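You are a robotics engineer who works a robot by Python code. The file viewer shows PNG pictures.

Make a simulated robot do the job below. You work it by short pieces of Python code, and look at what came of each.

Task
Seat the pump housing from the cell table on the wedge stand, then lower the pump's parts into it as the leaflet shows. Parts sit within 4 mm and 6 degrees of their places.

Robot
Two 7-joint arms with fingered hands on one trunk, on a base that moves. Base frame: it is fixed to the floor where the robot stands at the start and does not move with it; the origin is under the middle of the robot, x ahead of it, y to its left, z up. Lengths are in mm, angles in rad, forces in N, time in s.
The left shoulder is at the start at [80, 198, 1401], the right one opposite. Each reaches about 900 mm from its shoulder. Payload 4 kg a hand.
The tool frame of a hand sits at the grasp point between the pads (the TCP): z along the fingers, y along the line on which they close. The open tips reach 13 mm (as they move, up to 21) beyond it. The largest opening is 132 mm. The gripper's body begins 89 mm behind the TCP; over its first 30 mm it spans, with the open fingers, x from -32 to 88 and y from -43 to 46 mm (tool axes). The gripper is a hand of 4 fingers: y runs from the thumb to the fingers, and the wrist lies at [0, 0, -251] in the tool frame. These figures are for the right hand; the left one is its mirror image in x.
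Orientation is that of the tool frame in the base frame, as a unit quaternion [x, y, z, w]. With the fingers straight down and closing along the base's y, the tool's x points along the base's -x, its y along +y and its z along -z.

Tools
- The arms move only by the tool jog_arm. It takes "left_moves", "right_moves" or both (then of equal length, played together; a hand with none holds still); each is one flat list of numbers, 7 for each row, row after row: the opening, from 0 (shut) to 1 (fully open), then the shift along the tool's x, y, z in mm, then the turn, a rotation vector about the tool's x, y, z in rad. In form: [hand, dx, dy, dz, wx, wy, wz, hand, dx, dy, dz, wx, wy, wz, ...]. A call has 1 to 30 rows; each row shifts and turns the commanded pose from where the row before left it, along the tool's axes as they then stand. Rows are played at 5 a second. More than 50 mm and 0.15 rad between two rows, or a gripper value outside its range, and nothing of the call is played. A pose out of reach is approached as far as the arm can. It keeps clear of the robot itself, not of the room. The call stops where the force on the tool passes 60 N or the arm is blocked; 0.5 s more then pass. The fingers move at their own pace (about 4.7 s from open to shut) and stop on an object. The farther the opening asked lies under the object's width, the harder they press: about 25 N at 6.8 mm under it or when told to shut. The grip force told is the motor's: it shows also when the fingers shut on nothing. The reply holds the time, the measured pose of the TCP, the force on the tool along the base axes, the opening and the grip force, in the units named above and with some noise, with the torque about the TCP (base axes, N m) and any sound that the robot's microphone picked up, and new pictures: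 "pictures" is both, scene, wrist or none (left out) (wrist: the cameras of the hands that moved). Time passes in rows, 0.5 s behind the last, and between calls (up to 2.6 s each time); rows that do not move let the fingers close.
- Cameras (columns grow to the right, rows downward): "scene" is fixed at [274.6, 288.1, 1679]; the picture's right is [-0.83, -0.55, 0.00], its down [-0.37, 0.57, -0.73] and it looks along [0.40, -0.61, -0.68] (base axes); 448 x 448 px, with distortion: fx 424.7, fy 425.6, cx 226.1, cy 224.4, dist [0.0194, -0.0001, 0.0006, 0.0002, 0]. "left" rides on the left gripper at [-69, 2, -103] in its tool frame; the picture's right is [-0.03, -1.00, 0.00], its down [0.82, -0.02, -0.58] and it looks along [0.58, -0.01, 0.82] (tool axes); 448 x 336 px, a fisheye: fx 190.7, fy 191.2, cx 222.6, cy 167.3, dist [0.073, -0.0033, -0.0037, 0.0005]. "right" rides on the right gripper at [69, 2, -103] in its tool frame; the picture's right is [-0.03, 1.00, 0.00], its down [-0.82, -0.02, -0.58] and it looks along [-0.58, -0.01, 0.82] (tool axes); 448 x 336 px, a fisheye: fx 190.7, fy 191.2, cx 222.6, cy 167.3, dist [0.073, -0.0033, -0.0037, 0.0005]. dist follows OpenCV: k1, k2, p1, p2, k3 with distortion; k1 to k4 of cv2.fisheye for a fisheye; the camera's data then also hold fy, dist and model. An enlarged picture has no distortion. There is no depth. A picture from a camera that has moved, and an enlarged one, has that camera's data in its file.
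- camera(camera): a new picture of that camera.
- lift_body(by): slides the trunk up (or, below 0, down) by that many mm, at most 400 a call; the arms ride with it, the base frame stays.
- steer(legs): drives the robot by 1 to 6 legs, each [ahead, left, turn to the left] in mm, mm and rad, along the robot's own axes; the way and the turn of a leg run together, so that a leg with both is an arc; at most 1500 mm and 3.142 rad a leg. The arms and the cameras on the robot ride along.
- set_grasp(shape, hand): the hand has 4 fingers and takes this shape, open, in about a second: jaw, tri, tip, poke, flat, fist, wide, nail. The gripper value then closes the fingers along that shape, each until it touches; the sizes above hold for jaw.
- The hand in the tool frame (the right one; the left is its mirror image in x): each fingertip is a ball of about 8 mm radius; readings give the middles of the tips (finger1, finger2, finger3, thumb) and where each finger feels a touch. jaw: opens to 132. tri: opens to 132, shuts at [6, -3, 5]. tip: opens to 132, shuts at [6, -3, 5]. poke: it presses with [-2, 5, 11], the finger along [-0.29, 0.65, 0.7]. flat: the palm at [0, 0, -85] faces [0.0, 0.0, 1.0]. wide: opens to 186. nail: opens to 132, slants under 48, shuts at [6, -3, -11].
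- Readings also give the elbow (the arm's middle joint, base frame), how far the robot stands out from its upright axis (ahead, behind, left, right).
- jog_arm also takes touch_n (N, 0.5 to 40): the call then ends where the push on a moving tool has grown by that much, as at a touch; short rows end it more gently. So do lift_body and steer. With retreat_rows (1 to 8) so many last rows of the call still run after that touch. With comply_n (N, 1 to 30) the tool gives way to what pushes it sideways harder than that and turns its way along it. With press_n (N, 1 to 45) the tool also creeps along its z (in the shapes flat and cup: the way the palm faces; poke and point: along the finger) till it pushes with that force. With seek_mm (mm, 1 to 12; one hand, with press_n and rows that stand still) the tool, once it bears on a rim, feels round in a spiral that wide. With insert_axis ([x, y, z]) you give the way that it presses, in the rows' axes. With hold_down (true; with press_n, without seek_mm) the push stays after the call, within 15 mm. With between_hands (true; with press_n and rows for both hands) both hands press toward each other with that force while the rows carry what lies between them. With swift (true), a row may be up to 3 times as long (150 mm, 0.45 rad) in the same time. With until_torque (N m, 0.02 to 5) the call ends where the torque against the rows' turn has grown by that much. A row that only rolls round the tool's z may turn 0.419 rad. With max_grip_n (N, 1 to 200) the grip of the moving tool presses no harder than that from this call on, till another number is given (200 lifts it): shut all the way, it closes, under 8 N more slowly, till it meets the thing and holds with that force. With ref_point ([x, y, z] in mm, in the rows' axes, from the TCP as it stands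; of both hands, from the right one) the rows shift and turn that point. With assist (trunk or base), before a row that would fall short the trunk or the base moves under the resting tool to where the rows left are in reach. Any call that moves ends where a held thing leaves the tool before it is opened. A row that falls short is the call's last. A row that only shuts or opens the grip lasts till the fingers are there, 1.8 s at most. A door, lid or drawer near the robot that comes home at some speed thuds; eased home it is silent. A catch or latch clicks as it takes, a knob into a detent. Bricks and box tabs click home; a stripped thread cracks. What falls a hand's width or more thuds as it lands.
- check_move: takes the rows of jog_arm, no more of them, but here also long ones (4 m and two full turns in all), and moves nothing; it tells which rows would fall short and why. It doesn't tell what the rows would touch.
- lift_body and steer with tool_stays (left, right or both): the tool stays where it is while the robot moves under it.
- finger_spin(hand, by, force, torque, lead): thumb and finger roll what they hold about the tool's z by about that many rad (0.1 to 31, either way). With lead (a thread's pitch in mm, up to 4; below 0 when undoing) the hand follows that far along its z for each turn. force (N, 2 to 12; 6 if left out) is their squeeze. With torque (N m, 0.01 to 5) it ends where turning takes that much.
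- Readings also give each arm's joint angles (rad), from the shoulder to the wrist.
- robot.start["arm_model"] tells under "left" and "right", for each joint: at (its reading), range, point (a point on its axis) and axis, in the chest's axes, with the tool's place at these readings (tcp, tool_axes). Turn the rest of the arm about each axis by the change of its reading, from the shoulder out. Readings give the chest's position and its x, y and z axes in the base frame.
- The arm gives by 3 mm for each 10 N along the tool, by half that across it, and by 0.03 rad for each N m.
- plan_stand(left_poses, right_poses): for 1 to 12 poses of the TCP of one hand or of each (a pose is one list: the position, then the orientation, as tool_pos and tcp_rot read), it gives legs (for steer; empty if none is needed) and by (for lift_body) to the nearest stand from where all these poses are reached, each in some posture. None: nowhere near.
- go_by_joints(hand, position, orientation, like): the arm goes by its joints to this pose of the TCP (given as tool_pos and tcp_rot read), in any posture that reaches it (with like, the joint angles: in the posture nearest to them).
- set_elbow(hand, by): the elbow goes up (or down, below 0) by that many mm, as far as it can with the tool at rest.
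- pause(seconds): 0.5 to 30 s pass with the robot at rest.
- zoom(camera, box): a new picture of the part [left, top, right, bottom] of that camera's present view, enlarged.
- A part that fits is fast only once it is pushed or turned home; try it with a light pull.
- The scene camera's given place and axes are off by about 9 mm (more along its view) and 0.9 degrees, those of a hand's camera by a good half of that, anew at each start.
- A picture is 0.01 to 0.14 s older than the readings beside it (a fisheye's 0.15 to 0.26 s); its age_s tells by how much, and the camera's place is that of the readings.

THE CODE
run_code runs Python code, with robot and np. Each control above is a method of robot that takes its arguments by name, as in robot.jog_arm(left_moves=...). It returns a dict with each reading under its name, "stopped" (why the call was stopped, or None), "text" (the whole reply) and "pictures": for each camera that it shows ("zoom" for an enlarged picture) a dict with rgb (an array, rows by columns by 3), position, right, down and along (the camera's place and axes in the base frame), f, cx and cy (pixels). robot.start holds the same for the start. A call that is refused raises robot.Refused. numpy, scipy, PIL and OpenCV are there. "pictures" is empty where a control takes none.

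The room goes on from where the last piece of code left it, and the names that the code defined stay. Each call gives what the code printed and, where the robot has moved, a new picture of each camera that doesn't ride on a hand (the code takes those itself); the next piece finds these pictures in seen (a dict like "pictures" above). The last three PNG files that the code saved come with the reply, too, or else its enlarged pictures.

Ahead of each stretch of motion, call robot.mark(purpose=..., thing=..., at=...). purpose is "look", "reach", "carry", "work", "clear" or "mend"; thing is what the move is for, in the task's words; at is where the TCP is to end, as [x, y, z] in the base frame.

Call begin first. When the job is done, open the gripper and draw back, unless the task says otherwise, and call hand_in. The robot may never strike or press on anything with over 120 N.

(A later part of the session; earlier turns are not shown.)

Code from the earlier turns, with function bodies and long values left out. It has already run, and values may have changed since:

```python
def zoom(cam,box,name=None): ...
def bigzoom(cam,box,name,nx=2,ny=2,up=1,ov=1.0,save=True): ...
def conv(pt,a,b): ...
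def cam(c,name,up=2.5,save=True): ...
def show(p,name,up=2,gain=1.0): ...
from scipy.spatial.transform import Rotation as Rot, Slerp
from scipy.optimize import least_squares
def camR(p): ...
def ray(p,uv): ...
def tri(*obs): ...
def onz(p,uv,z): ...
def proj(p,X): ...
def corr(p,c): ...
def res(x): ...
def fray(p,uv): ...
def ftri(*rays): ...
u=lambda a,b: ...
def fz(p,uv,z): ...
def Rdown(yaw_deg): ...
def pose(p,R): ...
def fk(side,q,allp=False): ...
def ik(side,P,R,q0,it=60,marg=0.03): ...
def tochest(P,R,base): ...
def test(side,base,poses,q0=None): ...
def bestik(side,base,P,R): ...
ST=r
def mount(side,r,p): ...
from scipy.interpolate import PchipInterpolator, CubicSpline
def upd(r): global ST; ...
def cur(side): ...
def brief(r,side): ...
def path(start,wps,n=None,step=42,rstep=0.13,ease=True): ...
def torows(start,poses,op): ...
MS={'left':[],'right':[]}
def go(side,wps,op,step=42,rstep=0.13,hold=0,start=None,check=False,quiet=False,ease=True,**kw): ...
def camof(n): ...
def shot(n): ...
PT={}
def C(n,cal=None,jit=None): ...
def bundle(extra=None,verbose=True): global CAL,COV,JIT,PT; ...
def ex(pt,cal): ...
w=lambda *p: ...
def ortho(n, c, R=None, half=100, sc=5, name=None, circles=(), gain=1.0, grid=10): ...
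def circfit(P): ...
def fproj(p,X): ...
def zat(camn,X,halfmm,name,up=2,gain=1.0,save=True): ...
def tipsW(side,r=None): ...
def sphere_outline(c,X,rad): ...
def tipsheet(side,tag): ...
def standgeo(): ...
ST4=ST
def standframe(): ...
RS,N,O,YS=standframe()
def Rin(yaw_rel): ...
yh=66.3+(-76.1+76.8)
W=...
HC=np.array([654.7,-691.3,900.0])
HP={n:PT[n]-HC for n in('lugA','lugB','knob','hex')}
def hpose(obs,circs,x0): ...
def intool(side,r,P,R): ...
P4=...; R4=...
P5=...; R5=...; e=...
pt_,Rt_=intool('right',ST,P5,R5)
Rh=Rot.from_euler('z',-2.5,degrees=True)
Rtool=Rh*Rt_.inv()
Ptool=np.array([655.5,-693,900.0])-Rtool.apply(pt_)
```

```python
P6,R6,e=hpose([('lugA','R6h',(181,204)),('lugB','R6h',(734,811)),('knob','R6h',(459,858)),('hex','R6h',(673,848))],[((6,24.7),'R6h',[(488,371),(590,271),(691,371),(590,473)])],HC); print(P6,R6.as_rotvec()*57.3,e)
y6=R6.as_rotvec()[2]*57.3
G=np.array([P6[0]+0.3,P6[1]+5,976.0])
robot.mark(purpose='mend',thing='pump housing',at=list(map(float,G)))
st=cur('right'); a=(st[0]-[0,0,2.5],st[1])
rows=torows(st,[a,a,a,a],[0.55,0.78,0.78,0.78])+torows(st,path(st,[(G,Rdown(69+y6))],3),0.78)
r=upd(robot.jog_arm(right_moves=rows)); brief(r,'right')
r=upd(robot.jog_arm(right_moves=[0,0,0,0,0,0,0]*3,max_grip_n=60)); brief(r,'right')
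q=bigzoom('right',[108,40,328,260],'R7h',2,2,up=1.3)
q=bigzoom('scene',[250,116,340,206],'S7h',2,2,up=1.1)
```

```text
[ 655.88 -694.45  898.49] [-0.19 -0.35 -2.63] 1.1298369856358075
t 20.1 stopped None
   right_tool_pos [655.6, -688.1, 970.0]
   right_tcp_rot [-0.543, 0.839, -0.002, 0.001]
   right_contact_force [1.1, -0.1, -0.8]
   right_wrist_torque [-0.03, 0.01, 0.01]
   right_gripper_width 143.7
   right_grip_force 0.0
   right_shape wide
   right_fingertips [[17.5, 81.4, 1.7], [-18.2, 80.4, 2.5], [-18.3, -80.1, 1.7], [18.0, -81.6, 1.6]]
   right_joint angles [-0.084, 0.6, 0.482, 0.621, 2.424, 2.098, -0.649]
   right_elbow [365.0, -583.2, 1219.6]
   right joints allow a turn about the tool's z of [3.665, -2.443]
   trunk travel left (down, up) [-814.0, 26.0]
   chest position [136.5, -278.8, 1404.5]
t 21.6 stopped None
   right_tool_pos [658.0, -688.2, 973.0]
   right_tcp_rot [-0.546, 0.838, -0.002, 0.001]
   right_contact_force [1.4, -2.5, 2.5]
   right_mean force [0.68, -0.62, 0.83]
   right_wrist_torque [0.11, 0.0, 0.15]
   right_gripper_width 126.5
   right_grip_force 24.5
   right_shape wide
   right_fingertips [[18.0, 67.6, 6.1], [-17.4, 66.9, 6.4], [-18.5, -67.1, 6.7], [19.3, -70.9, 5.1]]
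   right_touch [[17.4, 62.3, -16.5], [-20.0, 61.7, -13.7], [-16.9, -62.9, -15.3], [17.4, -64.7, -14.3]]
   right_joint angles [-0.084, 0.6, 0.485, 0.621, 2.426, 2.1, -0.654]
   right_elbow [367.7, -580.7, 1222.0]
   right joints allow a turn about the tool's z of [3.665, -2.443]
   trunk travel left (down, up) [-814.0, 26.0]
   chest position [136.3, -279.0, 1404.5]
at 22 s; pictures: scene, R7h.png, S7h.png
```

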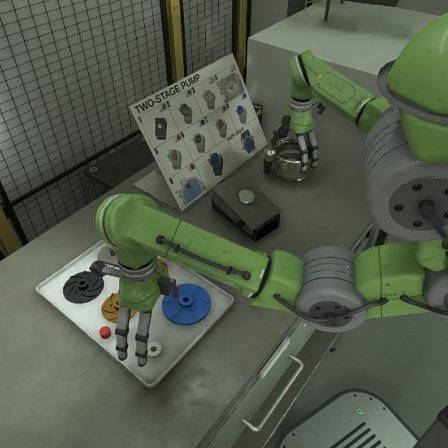

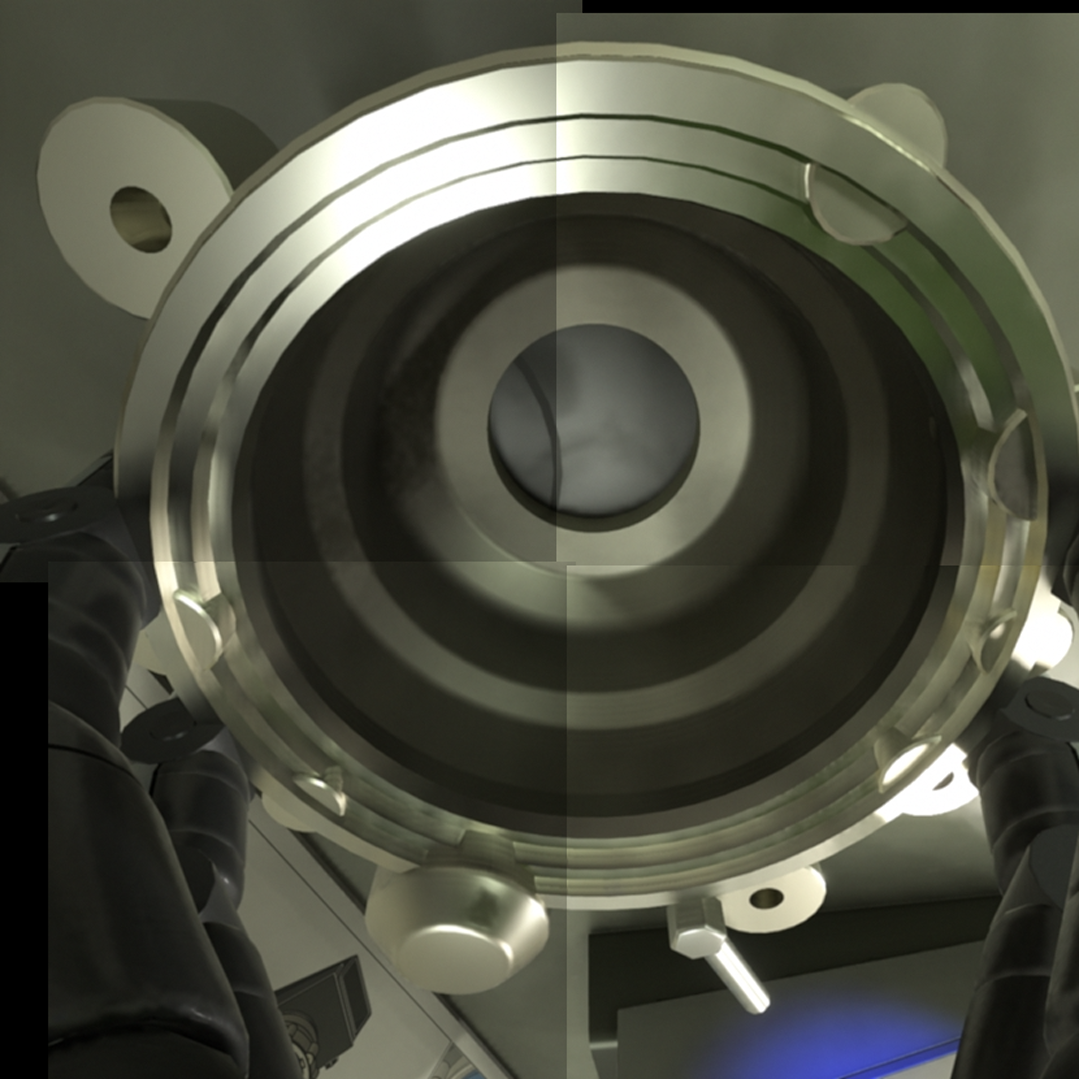

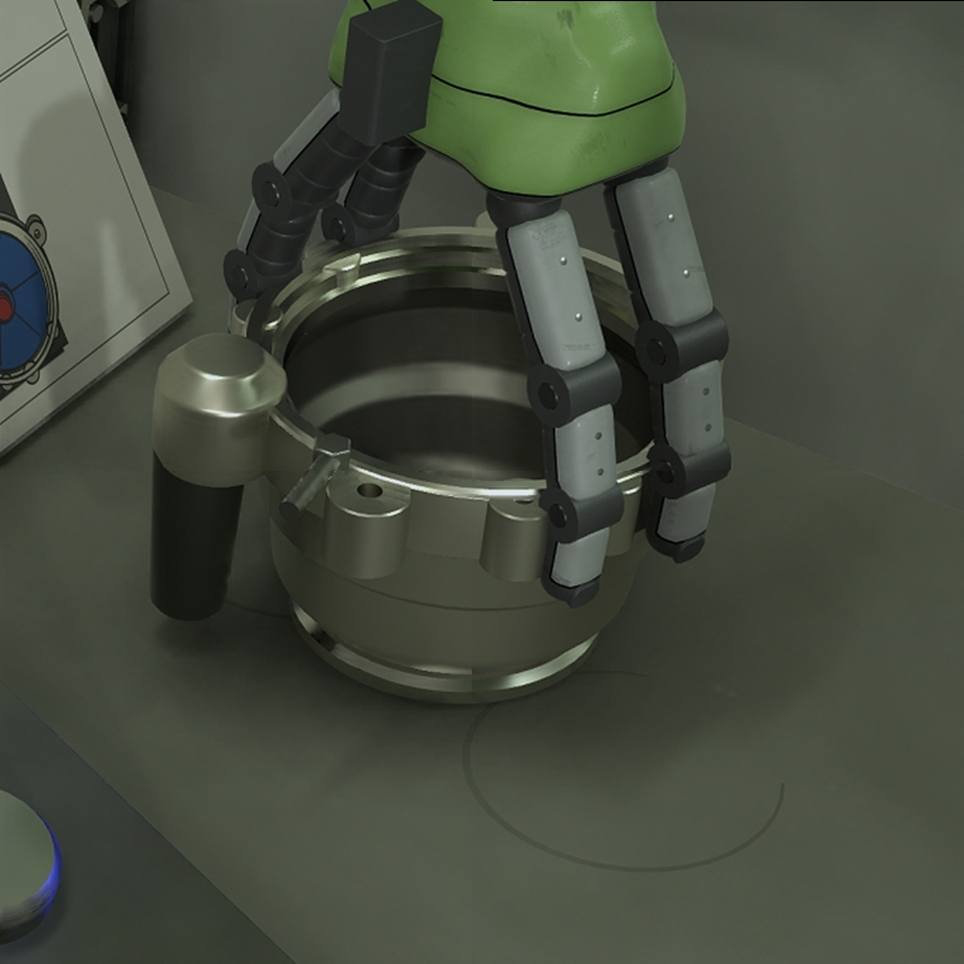

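```python
ST7=ST
P7,R7,e=hpose([('lugA','R7h',(141,219)),('lugB','R7h',(766,898)),('knob','R7h',(456,958)),('hex','R7h',(698,941))],[((6,24.7),'R7h',[(487,427),(594,323),(700,427),(594,533)])],HC); print(P7,R7.as_rotvec()*57.3,e)
print(R7.inv().apply(tipsW('right')-P7))
robot.mark(purpose='carry',thing='pump housing',at=list(map(float,O+N*76)))
rows=[]
for d in [1,2,3,4,5,5,3]: rows+=[0,0,0,-d,0,0,0]
r=upd(robot.jog_arm(right_moves=rows,max_grip_n=200)); brief(r,'right')
q=bigzoom('right',[108,40,328,260],'R8h',2,2,up=1.3)
```

```text
[ 656.52 -695.04  899.22] [ 0.49 -0.03 -2.72] 1.5607581519288982
[[-68.35  15.02  67.28]
 [-54.94  47.79  66.68]
 [ 70.46   0.56  67.35]
 [ 60.39 -36.06  69.3 ]]
t 24.2 stopped None
   right_tool_pos [655.5, -688.6, 994.9]
   right_tcp_rot [-0.544, 0.839, 0.002, -0.003]
   right_contact_force [-1.0, -0.5, -15.9]
   right_wrist_torque [-0.09, 0.11, 0.01]
   right_gripper_width 126.2
   right_grip_force 25.1
   right_shape wide
   right_fingertips [[18.0, 67.6, 6.1], [-17.4, 66.9, 6.4], [-18.5, -67.1, 6.7], [19.3, -70.9, 5.1]]
   right_touch [[17.6, 62.4, -15.6], [-18.7, 61.2, -13.9], [-15.2, -62.3, -14.9], [18.4, -64.8, -15.0]]
   right_joint angles [-0.086, 0.588, 0.552, 0.614, 2.367, 2.19, -0.703]
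   right_elbow [363.7, -580.3, 1229.2]
   right joints allow a turn about the tool's z of [3.84, -2.443]
   trunk travel left (down, up) [-814.0, 26.0]
   chest position [137.2, -279.7, 1405.0]
at 24 s; pictures: scene, R8h.png
```

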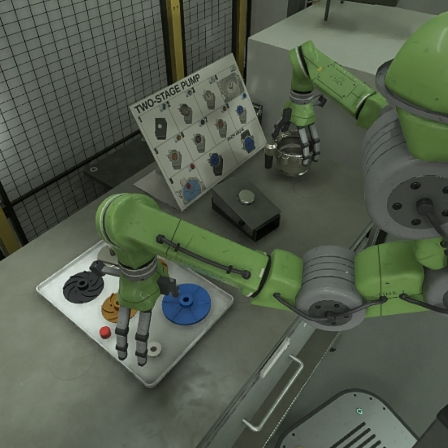

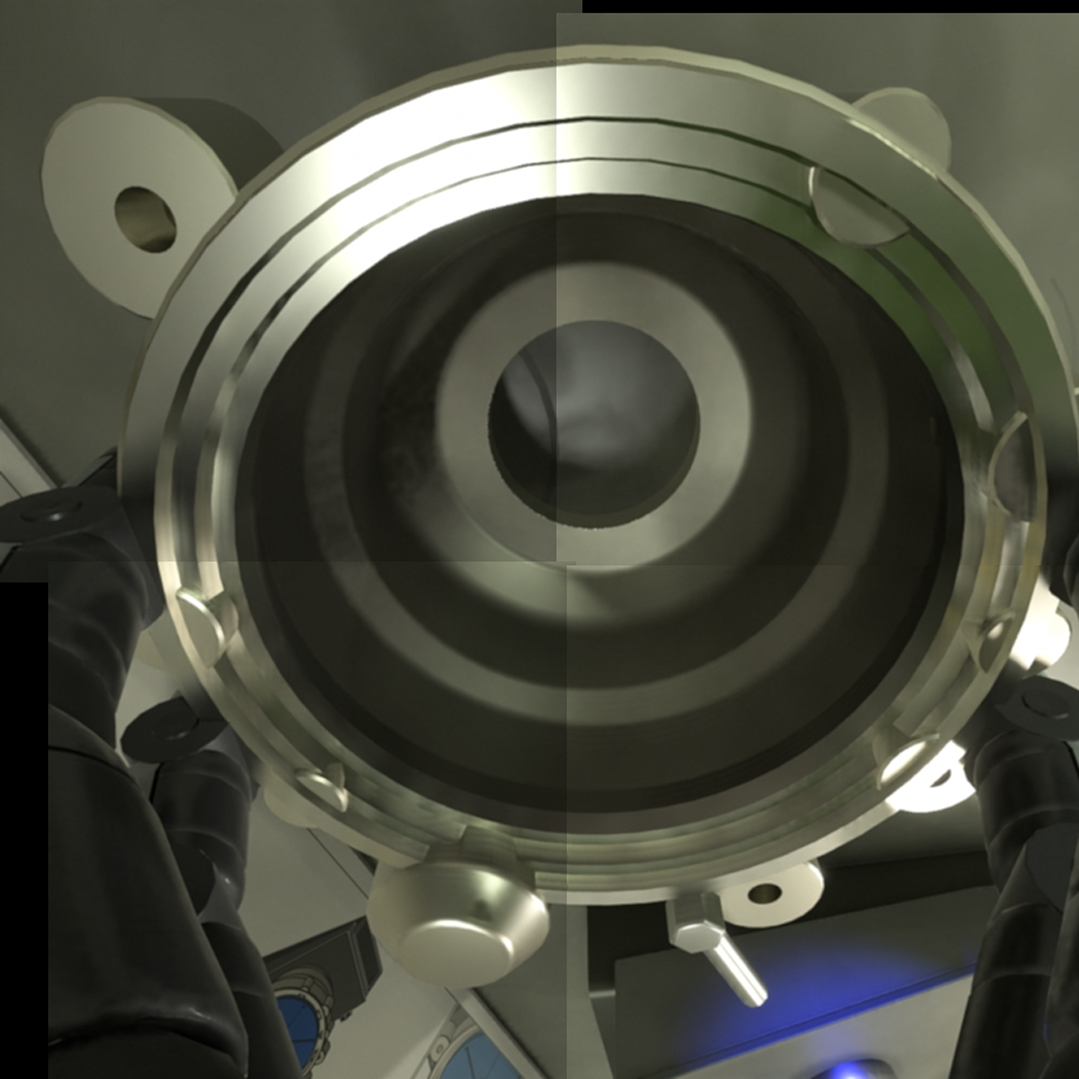

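```python
P8,R8,e=hpose([('lugA','R8h',(145,219)),('lugB','R8h',(764,893)),('knob','R8h',(456,951)),('hex','R8h',(697,935))],[((6,24.7),'R8h',[(488,424),(594,320),(700,424),(594,529)])],HC); print(P8,R8.as_rotvec()*57.3,e)
pt_,Rt_=intool('right',ST,P8,R8); print(pt_,intool('right',ST7,P7,R7)[0])
def spath(start,wps,n,ramp=0.25):
    P=np.array([start[0]]+[w[0] for w in wps],float); Rs=Rot.concatenate([start[1]]+[w[1] for w in wps])
    seg=[max(np.linalg.norm(P[i+1]-P[i]),(Rs[i+1]*Rs[i].inv()).magnitude()*200,1e-3) for i in range(len(wps))]
    s=np.concatenate([[0],np.cumsum(seg)]); f=PchipInterpolator(s,P); g=PchipInterpolator(s,(Rs*Rs[0].inv()).as_rotvec())
    x=(np.arange(n)+.5)/n; w=np.sin(np.pi/2*np.clip(np.minimum(x,1-x)/ramp,0,1)); t=np.minimum(np.cumsum(w)/w.sum()*s[-1],s[-1])
    return [(f(a),Rot.from_rotvec(g(a))*Rs[0]) for a in t]
def sgo(side,wps,op,n,ramp=0.25,hold=0,check=False,quiet=False,start=None,**kw):
    st=start or cur(side); rows=torows(st,spath(st,wps,n,ramp),op); rows+=[rows[-7],0,0,0,0,0,0]*hold
    c=robot.check_move(**{side+'_moves':rows})['text']
    if check or not c.startswith('every'): print(c); return None
    r=upd(robot.jog_arm(**{side+'_moves':rows},**kw))
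    if not quiet: brief(r,side)
    p=robot.camera(camera=side)['pictures'][side]; MS[side].append(mount(side,r,p)); return r
def mix(Ra,Rb,t): return Slerp([0,1],Rot.concatenate([Ra,Rb]))(t)
RH=RS*Rot.from_euler('z',0.7,degrees=True); Rtool=RH*Rt_.inv(); Pseat=O-Rtool.apply(pt_); print(Pseat)
R0_=cur('right')[1]
W=[([654,-672,1055],mix(R0_,Rtool,.08)),([652,-590,1084],mix(R0_,Rtool,.45)),([650,-490,1086],mix(R0_,Rtool,.9)),(Pseat+N*26,Rtool)]
robot.mark(purpose='carry',thing='pump housing',at=list(map(float,Pseat)))
r=sgo('right',W,0,26)
q=bigzoom('right',[108,40,328,260],'R9h',2,2,up=1.3)
q=bigzoom('scene',[196,130,306,240],'S9h',2,2,up=1.3)
```

```text
[ 652.78 -695.74  919.95] [ 0.15  0.94 -3.02] 1.4083016799050752
[ 7.41 -0.92 74.96] [ 6.82 -1.08 73.79]
[ 660.13 -434.63 1041.47]
t 30.7 stopped None
   right_tool_pos [653.1, -433.8, 1066.4]
   right_tcp_rot [-0.448, 0.886, -0.082, 0.086]
   right_contact_force [-0.1, 0.5, -14.8]
   right_wrist_torque [-0.01, 0.21, 0.01]
   right_gripper_width 125.7
   right_grip_force 25.1
   right_shape wide
   right_fingertips [[18.0, 67.6, 6.1], [-17.4, 66.9, 6.4], [-18.5, -67.1, 6.7], [19.3, -70.9, 5.1]]
   right_touch [[17.6, 63.5, -14.9], [-18.1, 62.4, -14.9], [-15.9, -63.0, -14.9], [18.2, -64.6, -15.0]]
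   right_joint angles [-0.595, 0.202, 0.841, 1.065, 2.107, 2.421, -0.176]
   right_elbow [316.2, -460.9, 1185.8]
   right joints allow a turn about the tool's z of [3.316, -3.142]
   trunk travel left (down, up) [-814.0, 26.0]
   chest position [136.6, -278.2, 1405.7]
at 31 s; pictures: scene, R9h.png, S9h.png
```

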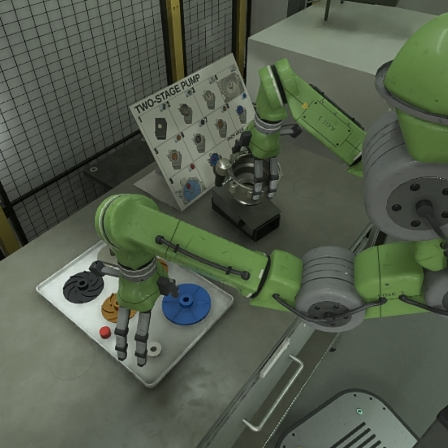

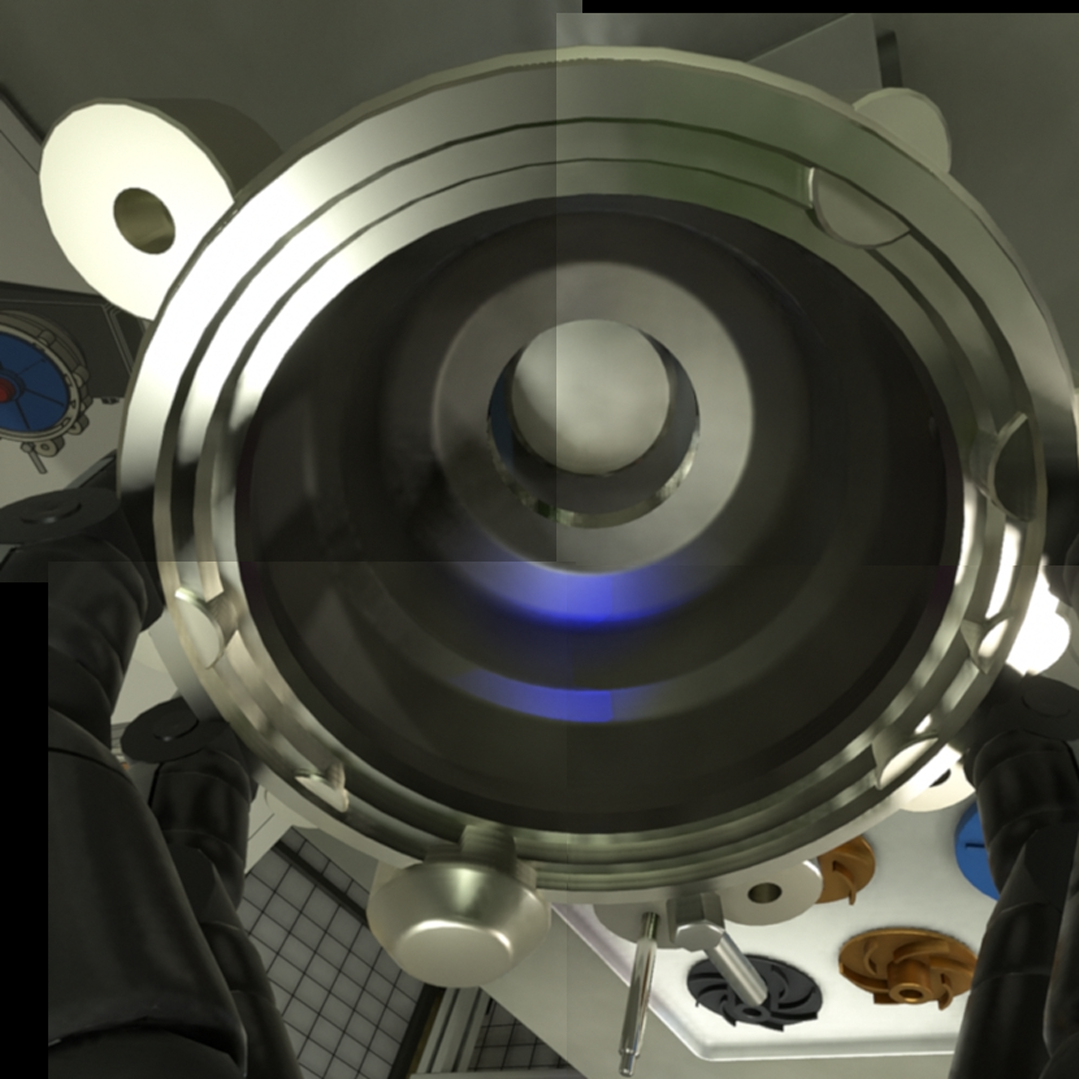

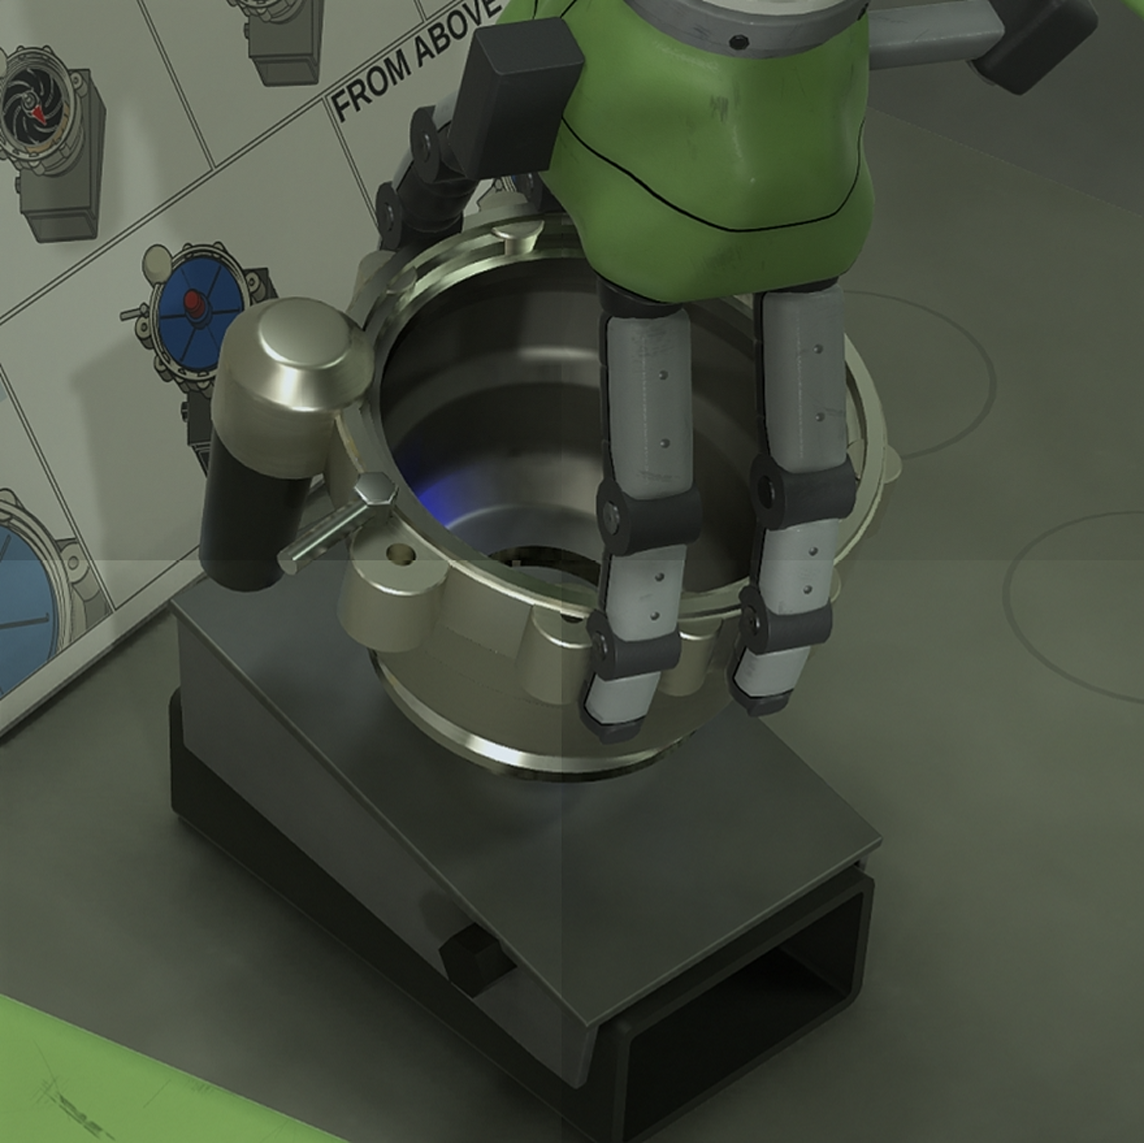

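```python
P9,R9,e=hpose([('lugA','R9h',(144,220)),('lugB','R9h',(764,893)),('knob','R9h',(456,951)),('hex','R9h',(697,935))],[((6,24.7),'R9h',[(487,424),(594,319),(700,424),(594,529)])],O+N*26); print(RS.inv().apply(P9-O),(RS.inv()*R9).as_rotvec()*57.3,e)
def onplane(c,uv,P,R,z):
    o,d=ray(c,uv); o=R.inv().apply(o-P); d=R.inv().apply(d); return o+d*(z-o[2])/d[2]
print('boss top R2',circfit([onplane(C('R2s'),uv,O,RS,12.3) for uv in [(525,820),(600,872),(756,762),(690,710),(590,738),(700,840)]]))
print('boss top R9',circfit([onplane(C('R9h'),uv,O,RS,12.3) for uv in [(510,392),(590,475),(671,392),(533,450),(647,450)]]))
for n_,uv in [('lugB',(400,554)),('knob',(305,333)),('hex',(376,488))]:
    print(n_,onplane(C('S9h'),uv,P9,R9,HP[n_][2])-HP[n_])
print(onplane(C('R9h'),(867,12),O,RS,0),RS.inv().apply(PT['FR']-O))
q=zat('right',[810,-100,930],100,'R9t',2.5)
```

```text
[ 0.23 -0.1  26.51] [-0.28  0.08  0.88] 1.5397793392343544
boss top R2 (array([-0.04,  0.64]), np.float64(19.92423216774953), np.float64(0.1661515173621099))
boss top R9 (array([ 0.43, -2.11]), np.float64(20.56465116709024), np.float64(0.10533875378319921))
lugB [-0.66 -0.62  0.  ]
knob [-1.37 -0.75  0.  ]
hex [-1.17 -0.63  0.  ]
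[-81.93 -52.54   0.  ] [-82.82 -51.21  -0.02]
at 31 s; pictures: R9t.png
```

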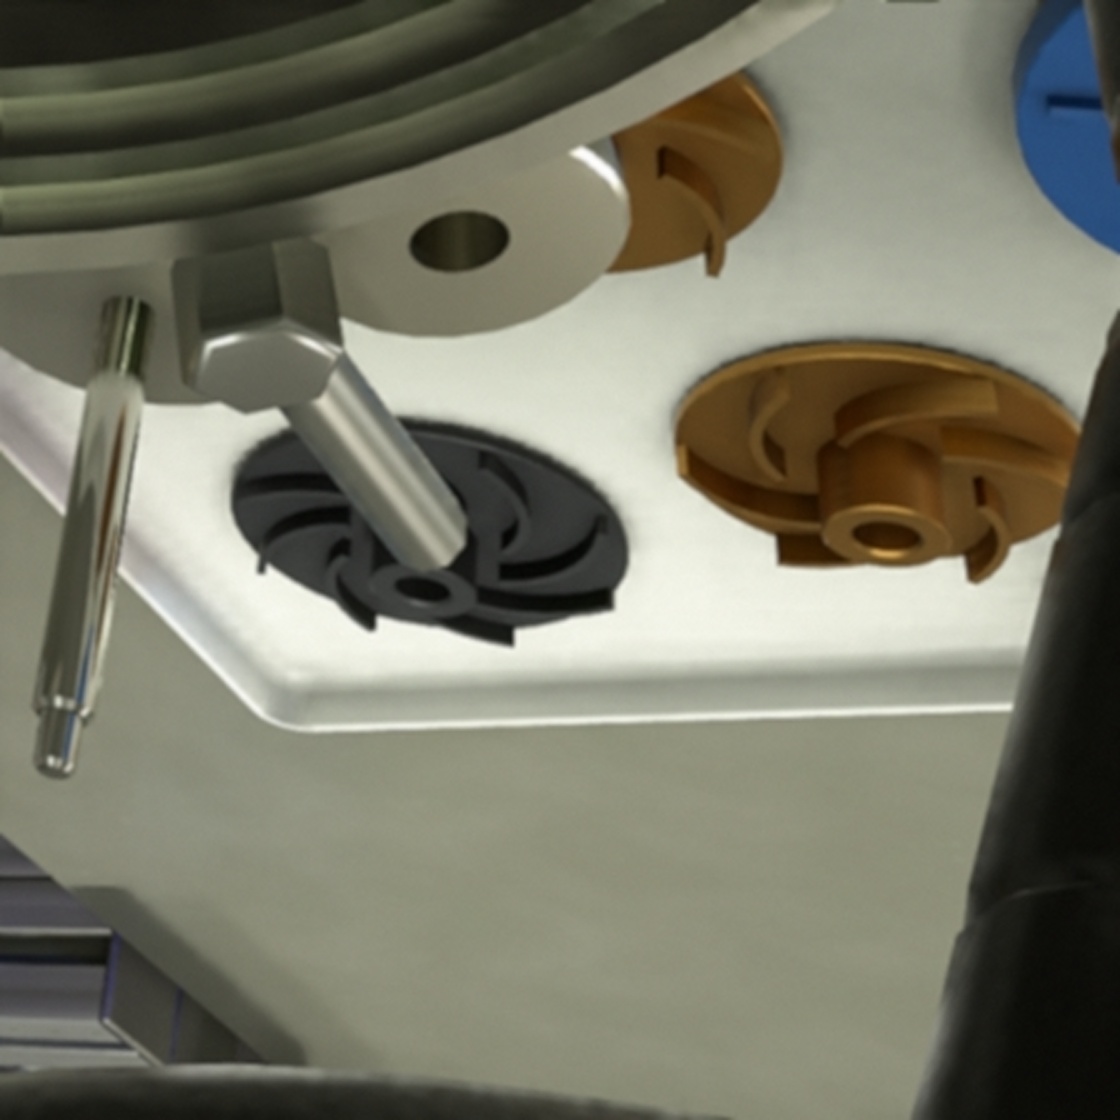

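```python
st=cur('right'); dl=RS.apply([0.4,-1.3,0])
ps=[(st[0]+dl*min(1,d/8)-N*d,st[1]) for d in [3,7,11,14,17,20,22.5,24.5,26,27.5,29,30,31]]
robot.mark(purpose='carry',thing='pump housing',at=list(map(float,st[0]+dl-N*27)))
r=upd(robot.jog_arm(right_moves=torows(st,ps,0),touch_n=13)); brief(r,'right'); print(RS.inv().apply(cur('right')[0]-st[0]))
q=bigzoom('right',[108,40,328,260],'R10h',2,2,up=1.3)
q=bigzoom('scene',[196,130,306,240],'S10h',2,2,up=1.3)
```

```text
t 33.8 stopped None
   right_tool_pos [660.2, -436.6, 1039.5]
   right_tcp_rot [-0.449, 0.886, -0.081, 0.088]
   right_contact_force [-3.9, -1.6, -5.8]
   right_wrist_torque [0.18, 0.42, 0.12]
   right_gripper_width 125.7
   right_grip_force 24.6
   right_shape wide
   right_fingertips [[18.0, 67.6, 6.1], [-17.4, 66.9, 6.4], [-18.5, -67.1, 6.7], [18.0, -70.9, 5.5]]
   right_touch [[17.6, 62.6, -15.4], [-18.4, 62.1, -14.3], [-16.8, -62.4, -15.3], [17.5, -64.8, -15.3]]
   right_joint angles [-0.585, 0.232, 0.742, 1.075, 2.194, 2.309, -0.105]
   right_elbow [316.0, -461.7, 1176.3]
   right joints allow a turn about the tool's z of [3.142, -3.142]
   trunk travel left (down, up) [-814.0, 26.0]
   chest position [134.0, -278.0, 1405.2]
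[  1.33  -0.7  -27.92]
at 34 s; pictures: scene, R10h.png, S10h.png
```

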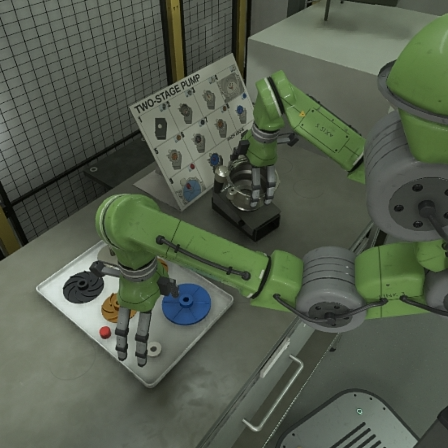

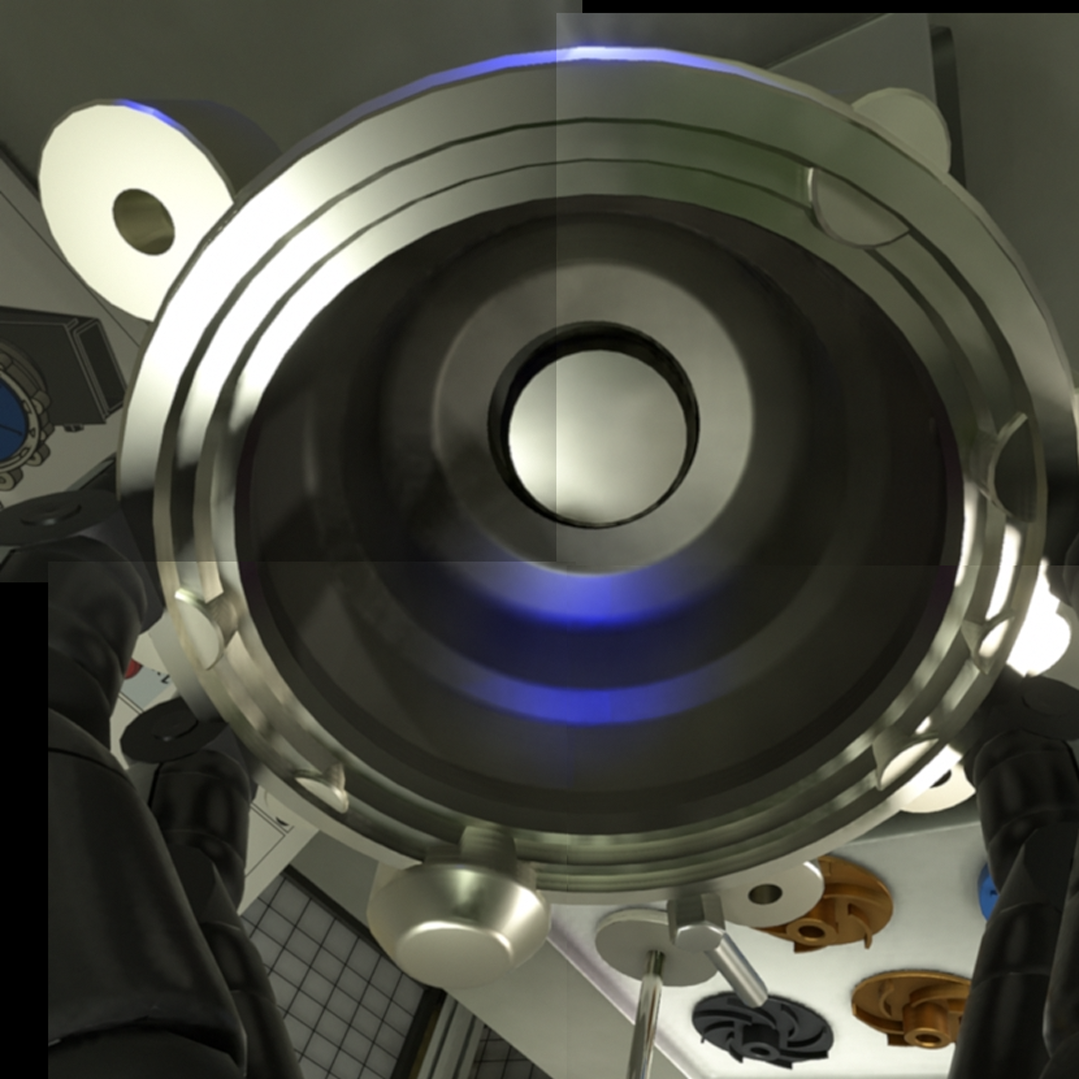

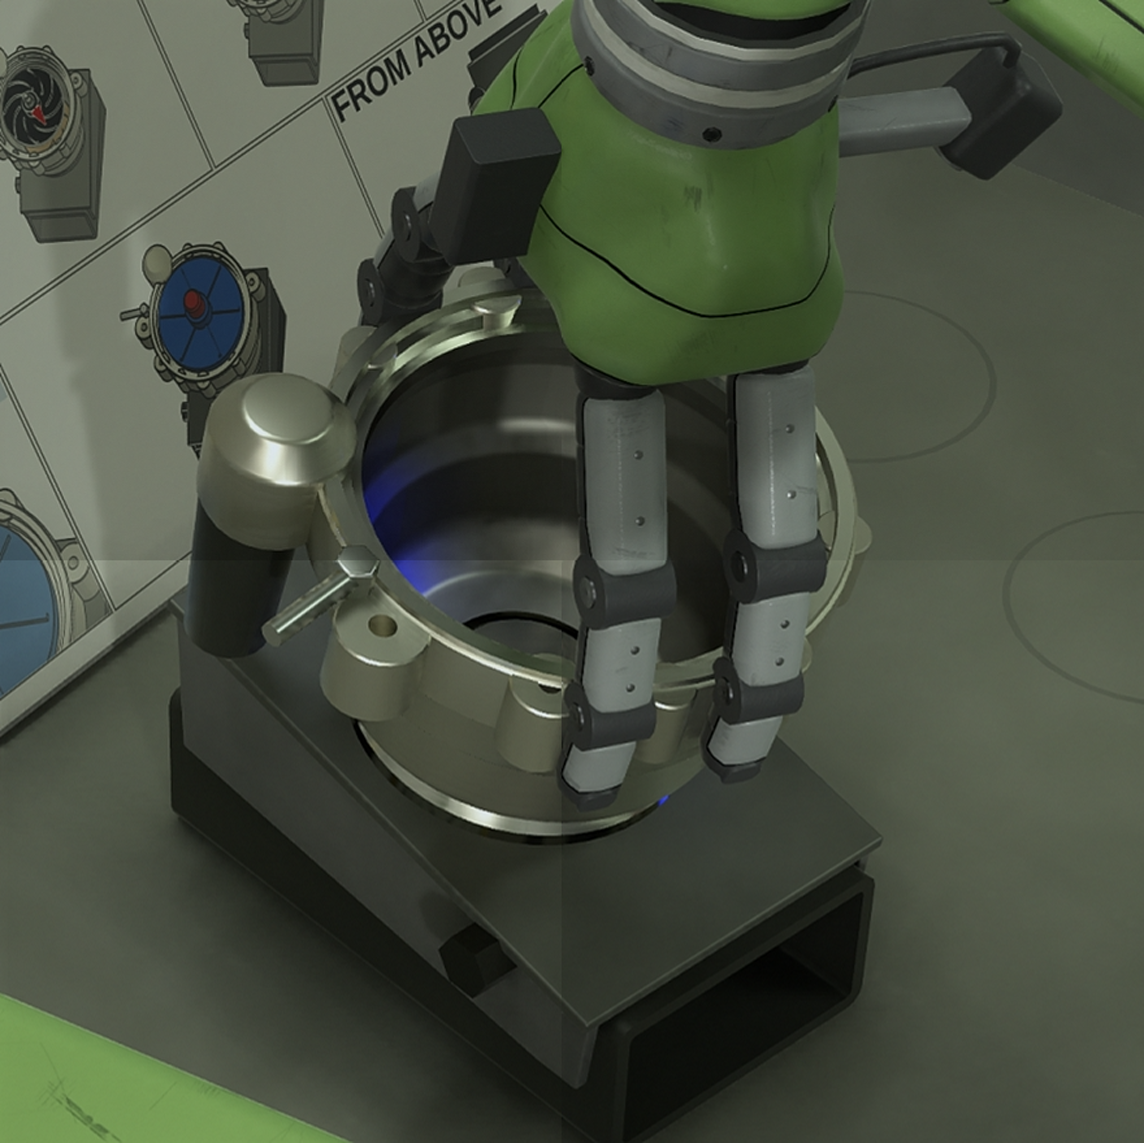

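```python
robot.mark(purpose='work',thing='pump housing',at=list(map(float,cur('right')[0])))
p0=cur('right')[0]
r=upd(robot.jog_arm(right_moves=[0,0,0,1.5,0,0,0]*2)); brief(r,'right'); print(RS.inv().apply(cur('right')[0]-p0))
P10,R10,e=hpose([('lugA','R10h',(143,221)),('lugB','R10h',(765,894)),('knob','R10h',(456,952)),('hex','R10h',(697,936))],[((6,24.7),'R10h',[(487,424),(594,320),(700,424),(594,529)])],O); print(RS.inv().apply(P10-O),(RS.inv()*R10).as_rotvec()*57.3,e)
for n_,uv in [('lugB',(382,626)),('knob',(287,409)),('hex',(357,561))]:
    print(n_,onplane(C('S10h'),uv,O,RH,HP[n_][2])-HP[n_])
q=zat('right',O+N*10,40,'R11b',2,1.4)
p=zoom('scene',[222,180,272,230]); q=show(p,'S11b',2,1.6)
```

```text
t 34.7 stopped None
   right_tool_pos [660.5, -437.0, 1039.2]
   right_tcp_rot [-0.449, 0.886, -0.078, 0.088]
   right_contact_force [-6.9, -3.0, -0.4]
   right_wrist_torque [0.34, 0.53, 0.24]
   right_gripper_width 125.6
   right_grip_force 24.7
   right_shape wide
   right_fingertips [[18.0, 67.6, 6.1], [-17.4, 66.9, 6.4], [-18.5, -67.1, 6.7], [18.0, -70.9, 5.5]]
   right_touch [[18.0, 63.1, -15.4], [-18.9, 61.8, -13.7], [-16.4, -62.5, -15.3], [17.6, -65.0, -14.8]]
   right_joint angles [-0.581, 0.241, 0.735, 1.07, 2.203, 2.306, -0.105]
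   right_elbow [316.1, -462.5, 1175.9]
   right joints allow a turn about the tool's z of [3.142, -3.142]
   trunk travel left (down, up) [-814.0, 26.0]
   chest position [132.6, -278.2, 1405.9]
[ 0.32 -0.3  -0.38]
[ 1.33 -2.31 -1.28] [ 0.11 -0.    1.15] 1.509366514140112
lugB [ 0.13 -1.12  0.  ]
knob [-0.39 -0.39  0.  ]
hex [-0.06 -0.85 -0.  ]
at 35 s; pictures: scene, R11b.png, S11b.png
```

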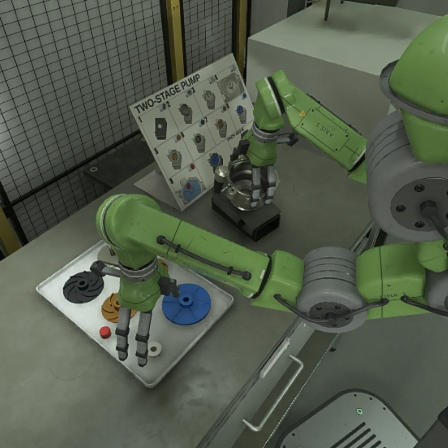

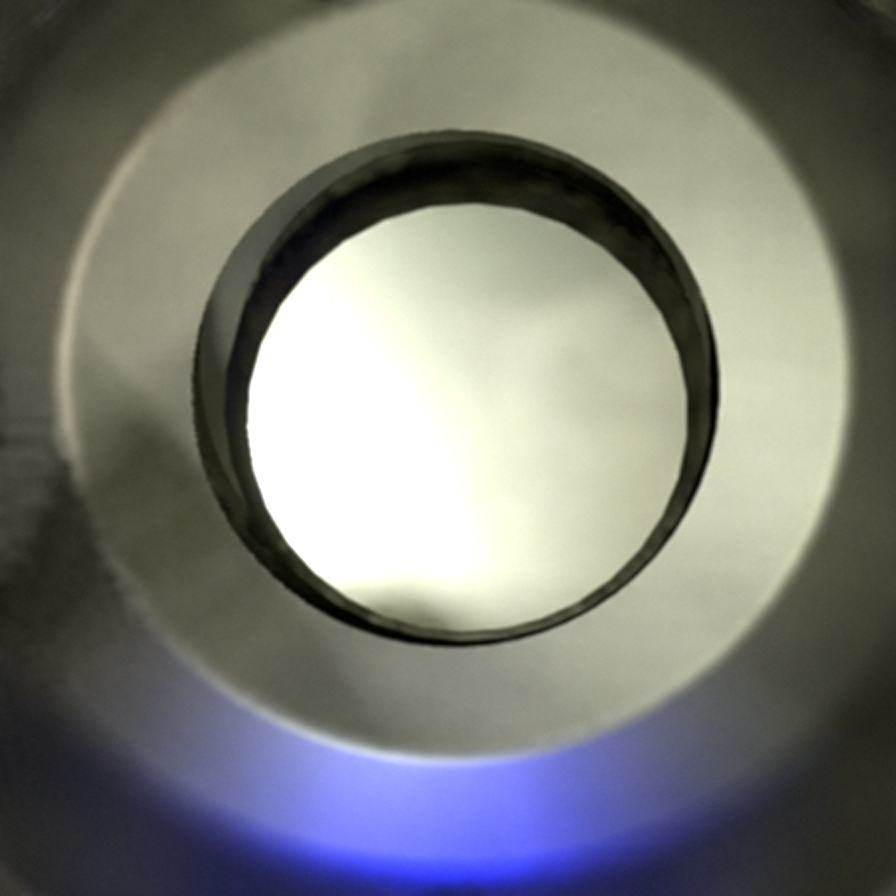

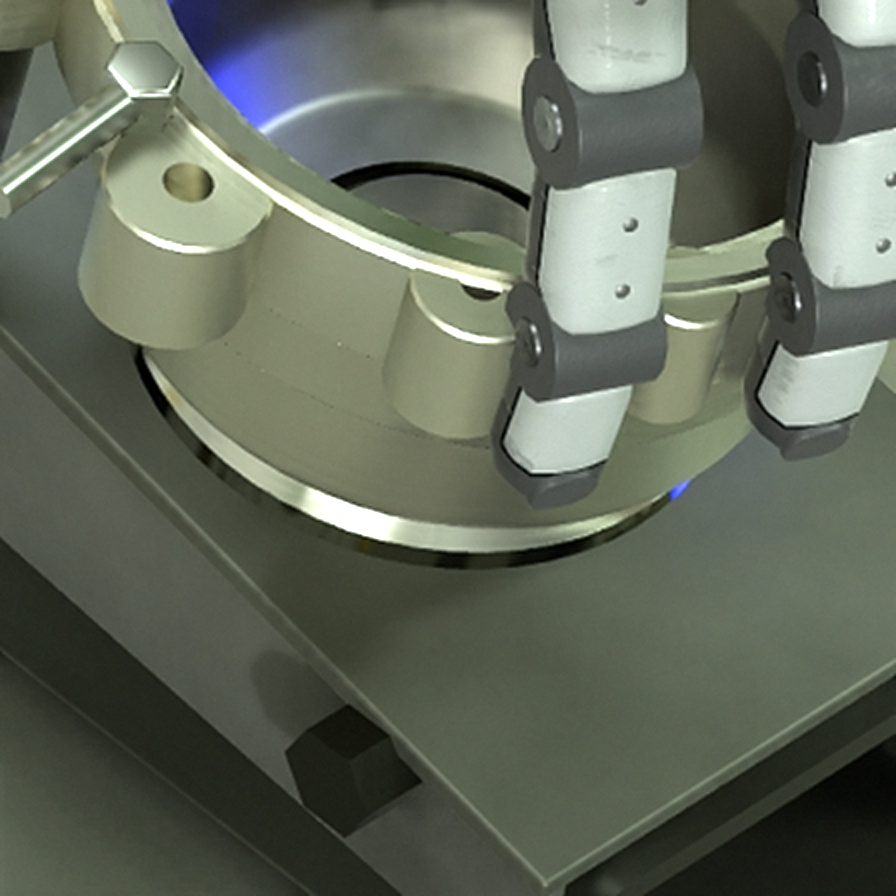

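```python
st=cur('right')
Rpark=Rdown(68)*Rot.from_euler('y',-15,degrees=True); print(Rpark.apply([0,0,1]))
W=[(st[0]+N*42,st[1]),([635,-520,1105],mix(st[1],Rpark,.4)),([590,-655,1078],Rpark)]
rows=[0.82,0,0,-1,0,0,0]*2+[0.82,0,0,0,0,0,0]*4+torows(st,spath(st,W,16,0.3),0.82)
c=robot.check_move(right_moves=rows)['text']; print(c)
if c.startswith('every'):
    robot.mark(purpose='clear',thing='pump housing',at=[590,-655,1078])
    r=upd(robot.jog_arm(right_moves=rows)); brief(r,'right')
    q=zat('right',O+N*70,100,'R12h',2.5,1.2)
    q=bigzoom('scene',[206,150,296,240],'S12h',2,2,up=1.3)
```

```text
[ 0.1   0.24 -0.97]
every row is in reach
right fingertips at the last pose, as now bent (base frame): [[520.0, -642.0, 1064.0], [535.0, -610.0, 1072.0], [659.0, -661.0, 1073.0], [649.0, -695.0, 1066.0]]
t 40.1 stopped None
   right_tool_pos [587.7, -654.6, 1075.8]
   right_tcp_rot [-0.553, 0.824, 0.066, 0.107]
   right_contact_force [1.0, -0.1, -0.1]
   right_wrist_torque [0.0, 0.0, 0.0]
   right_gripper_width 153.2
   right_grip_force 0.1
   right_shape wide
   right_fingertips [[18.3, 83.8, -1.1], [-18.9, 83.7, -0.6], [-18.1, -83.2, -0.5], [18.3, -84.3, -1.3]]
   right_joint angles [0.026, 0.176, 1.086, 0.747, 2.299, 2.669, -1.079]
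   right_elbow [301.6, -580.3, 1221.2]
   right joints allow a turn about the tool's z of [4.189, -2.094]
   trunk travel left (down, up) [-814.0, 26.0]
   chest position [134.4, -278.0, 1404.3]
at 40 s; pictures: scene, R12h.png, S12h.png
```

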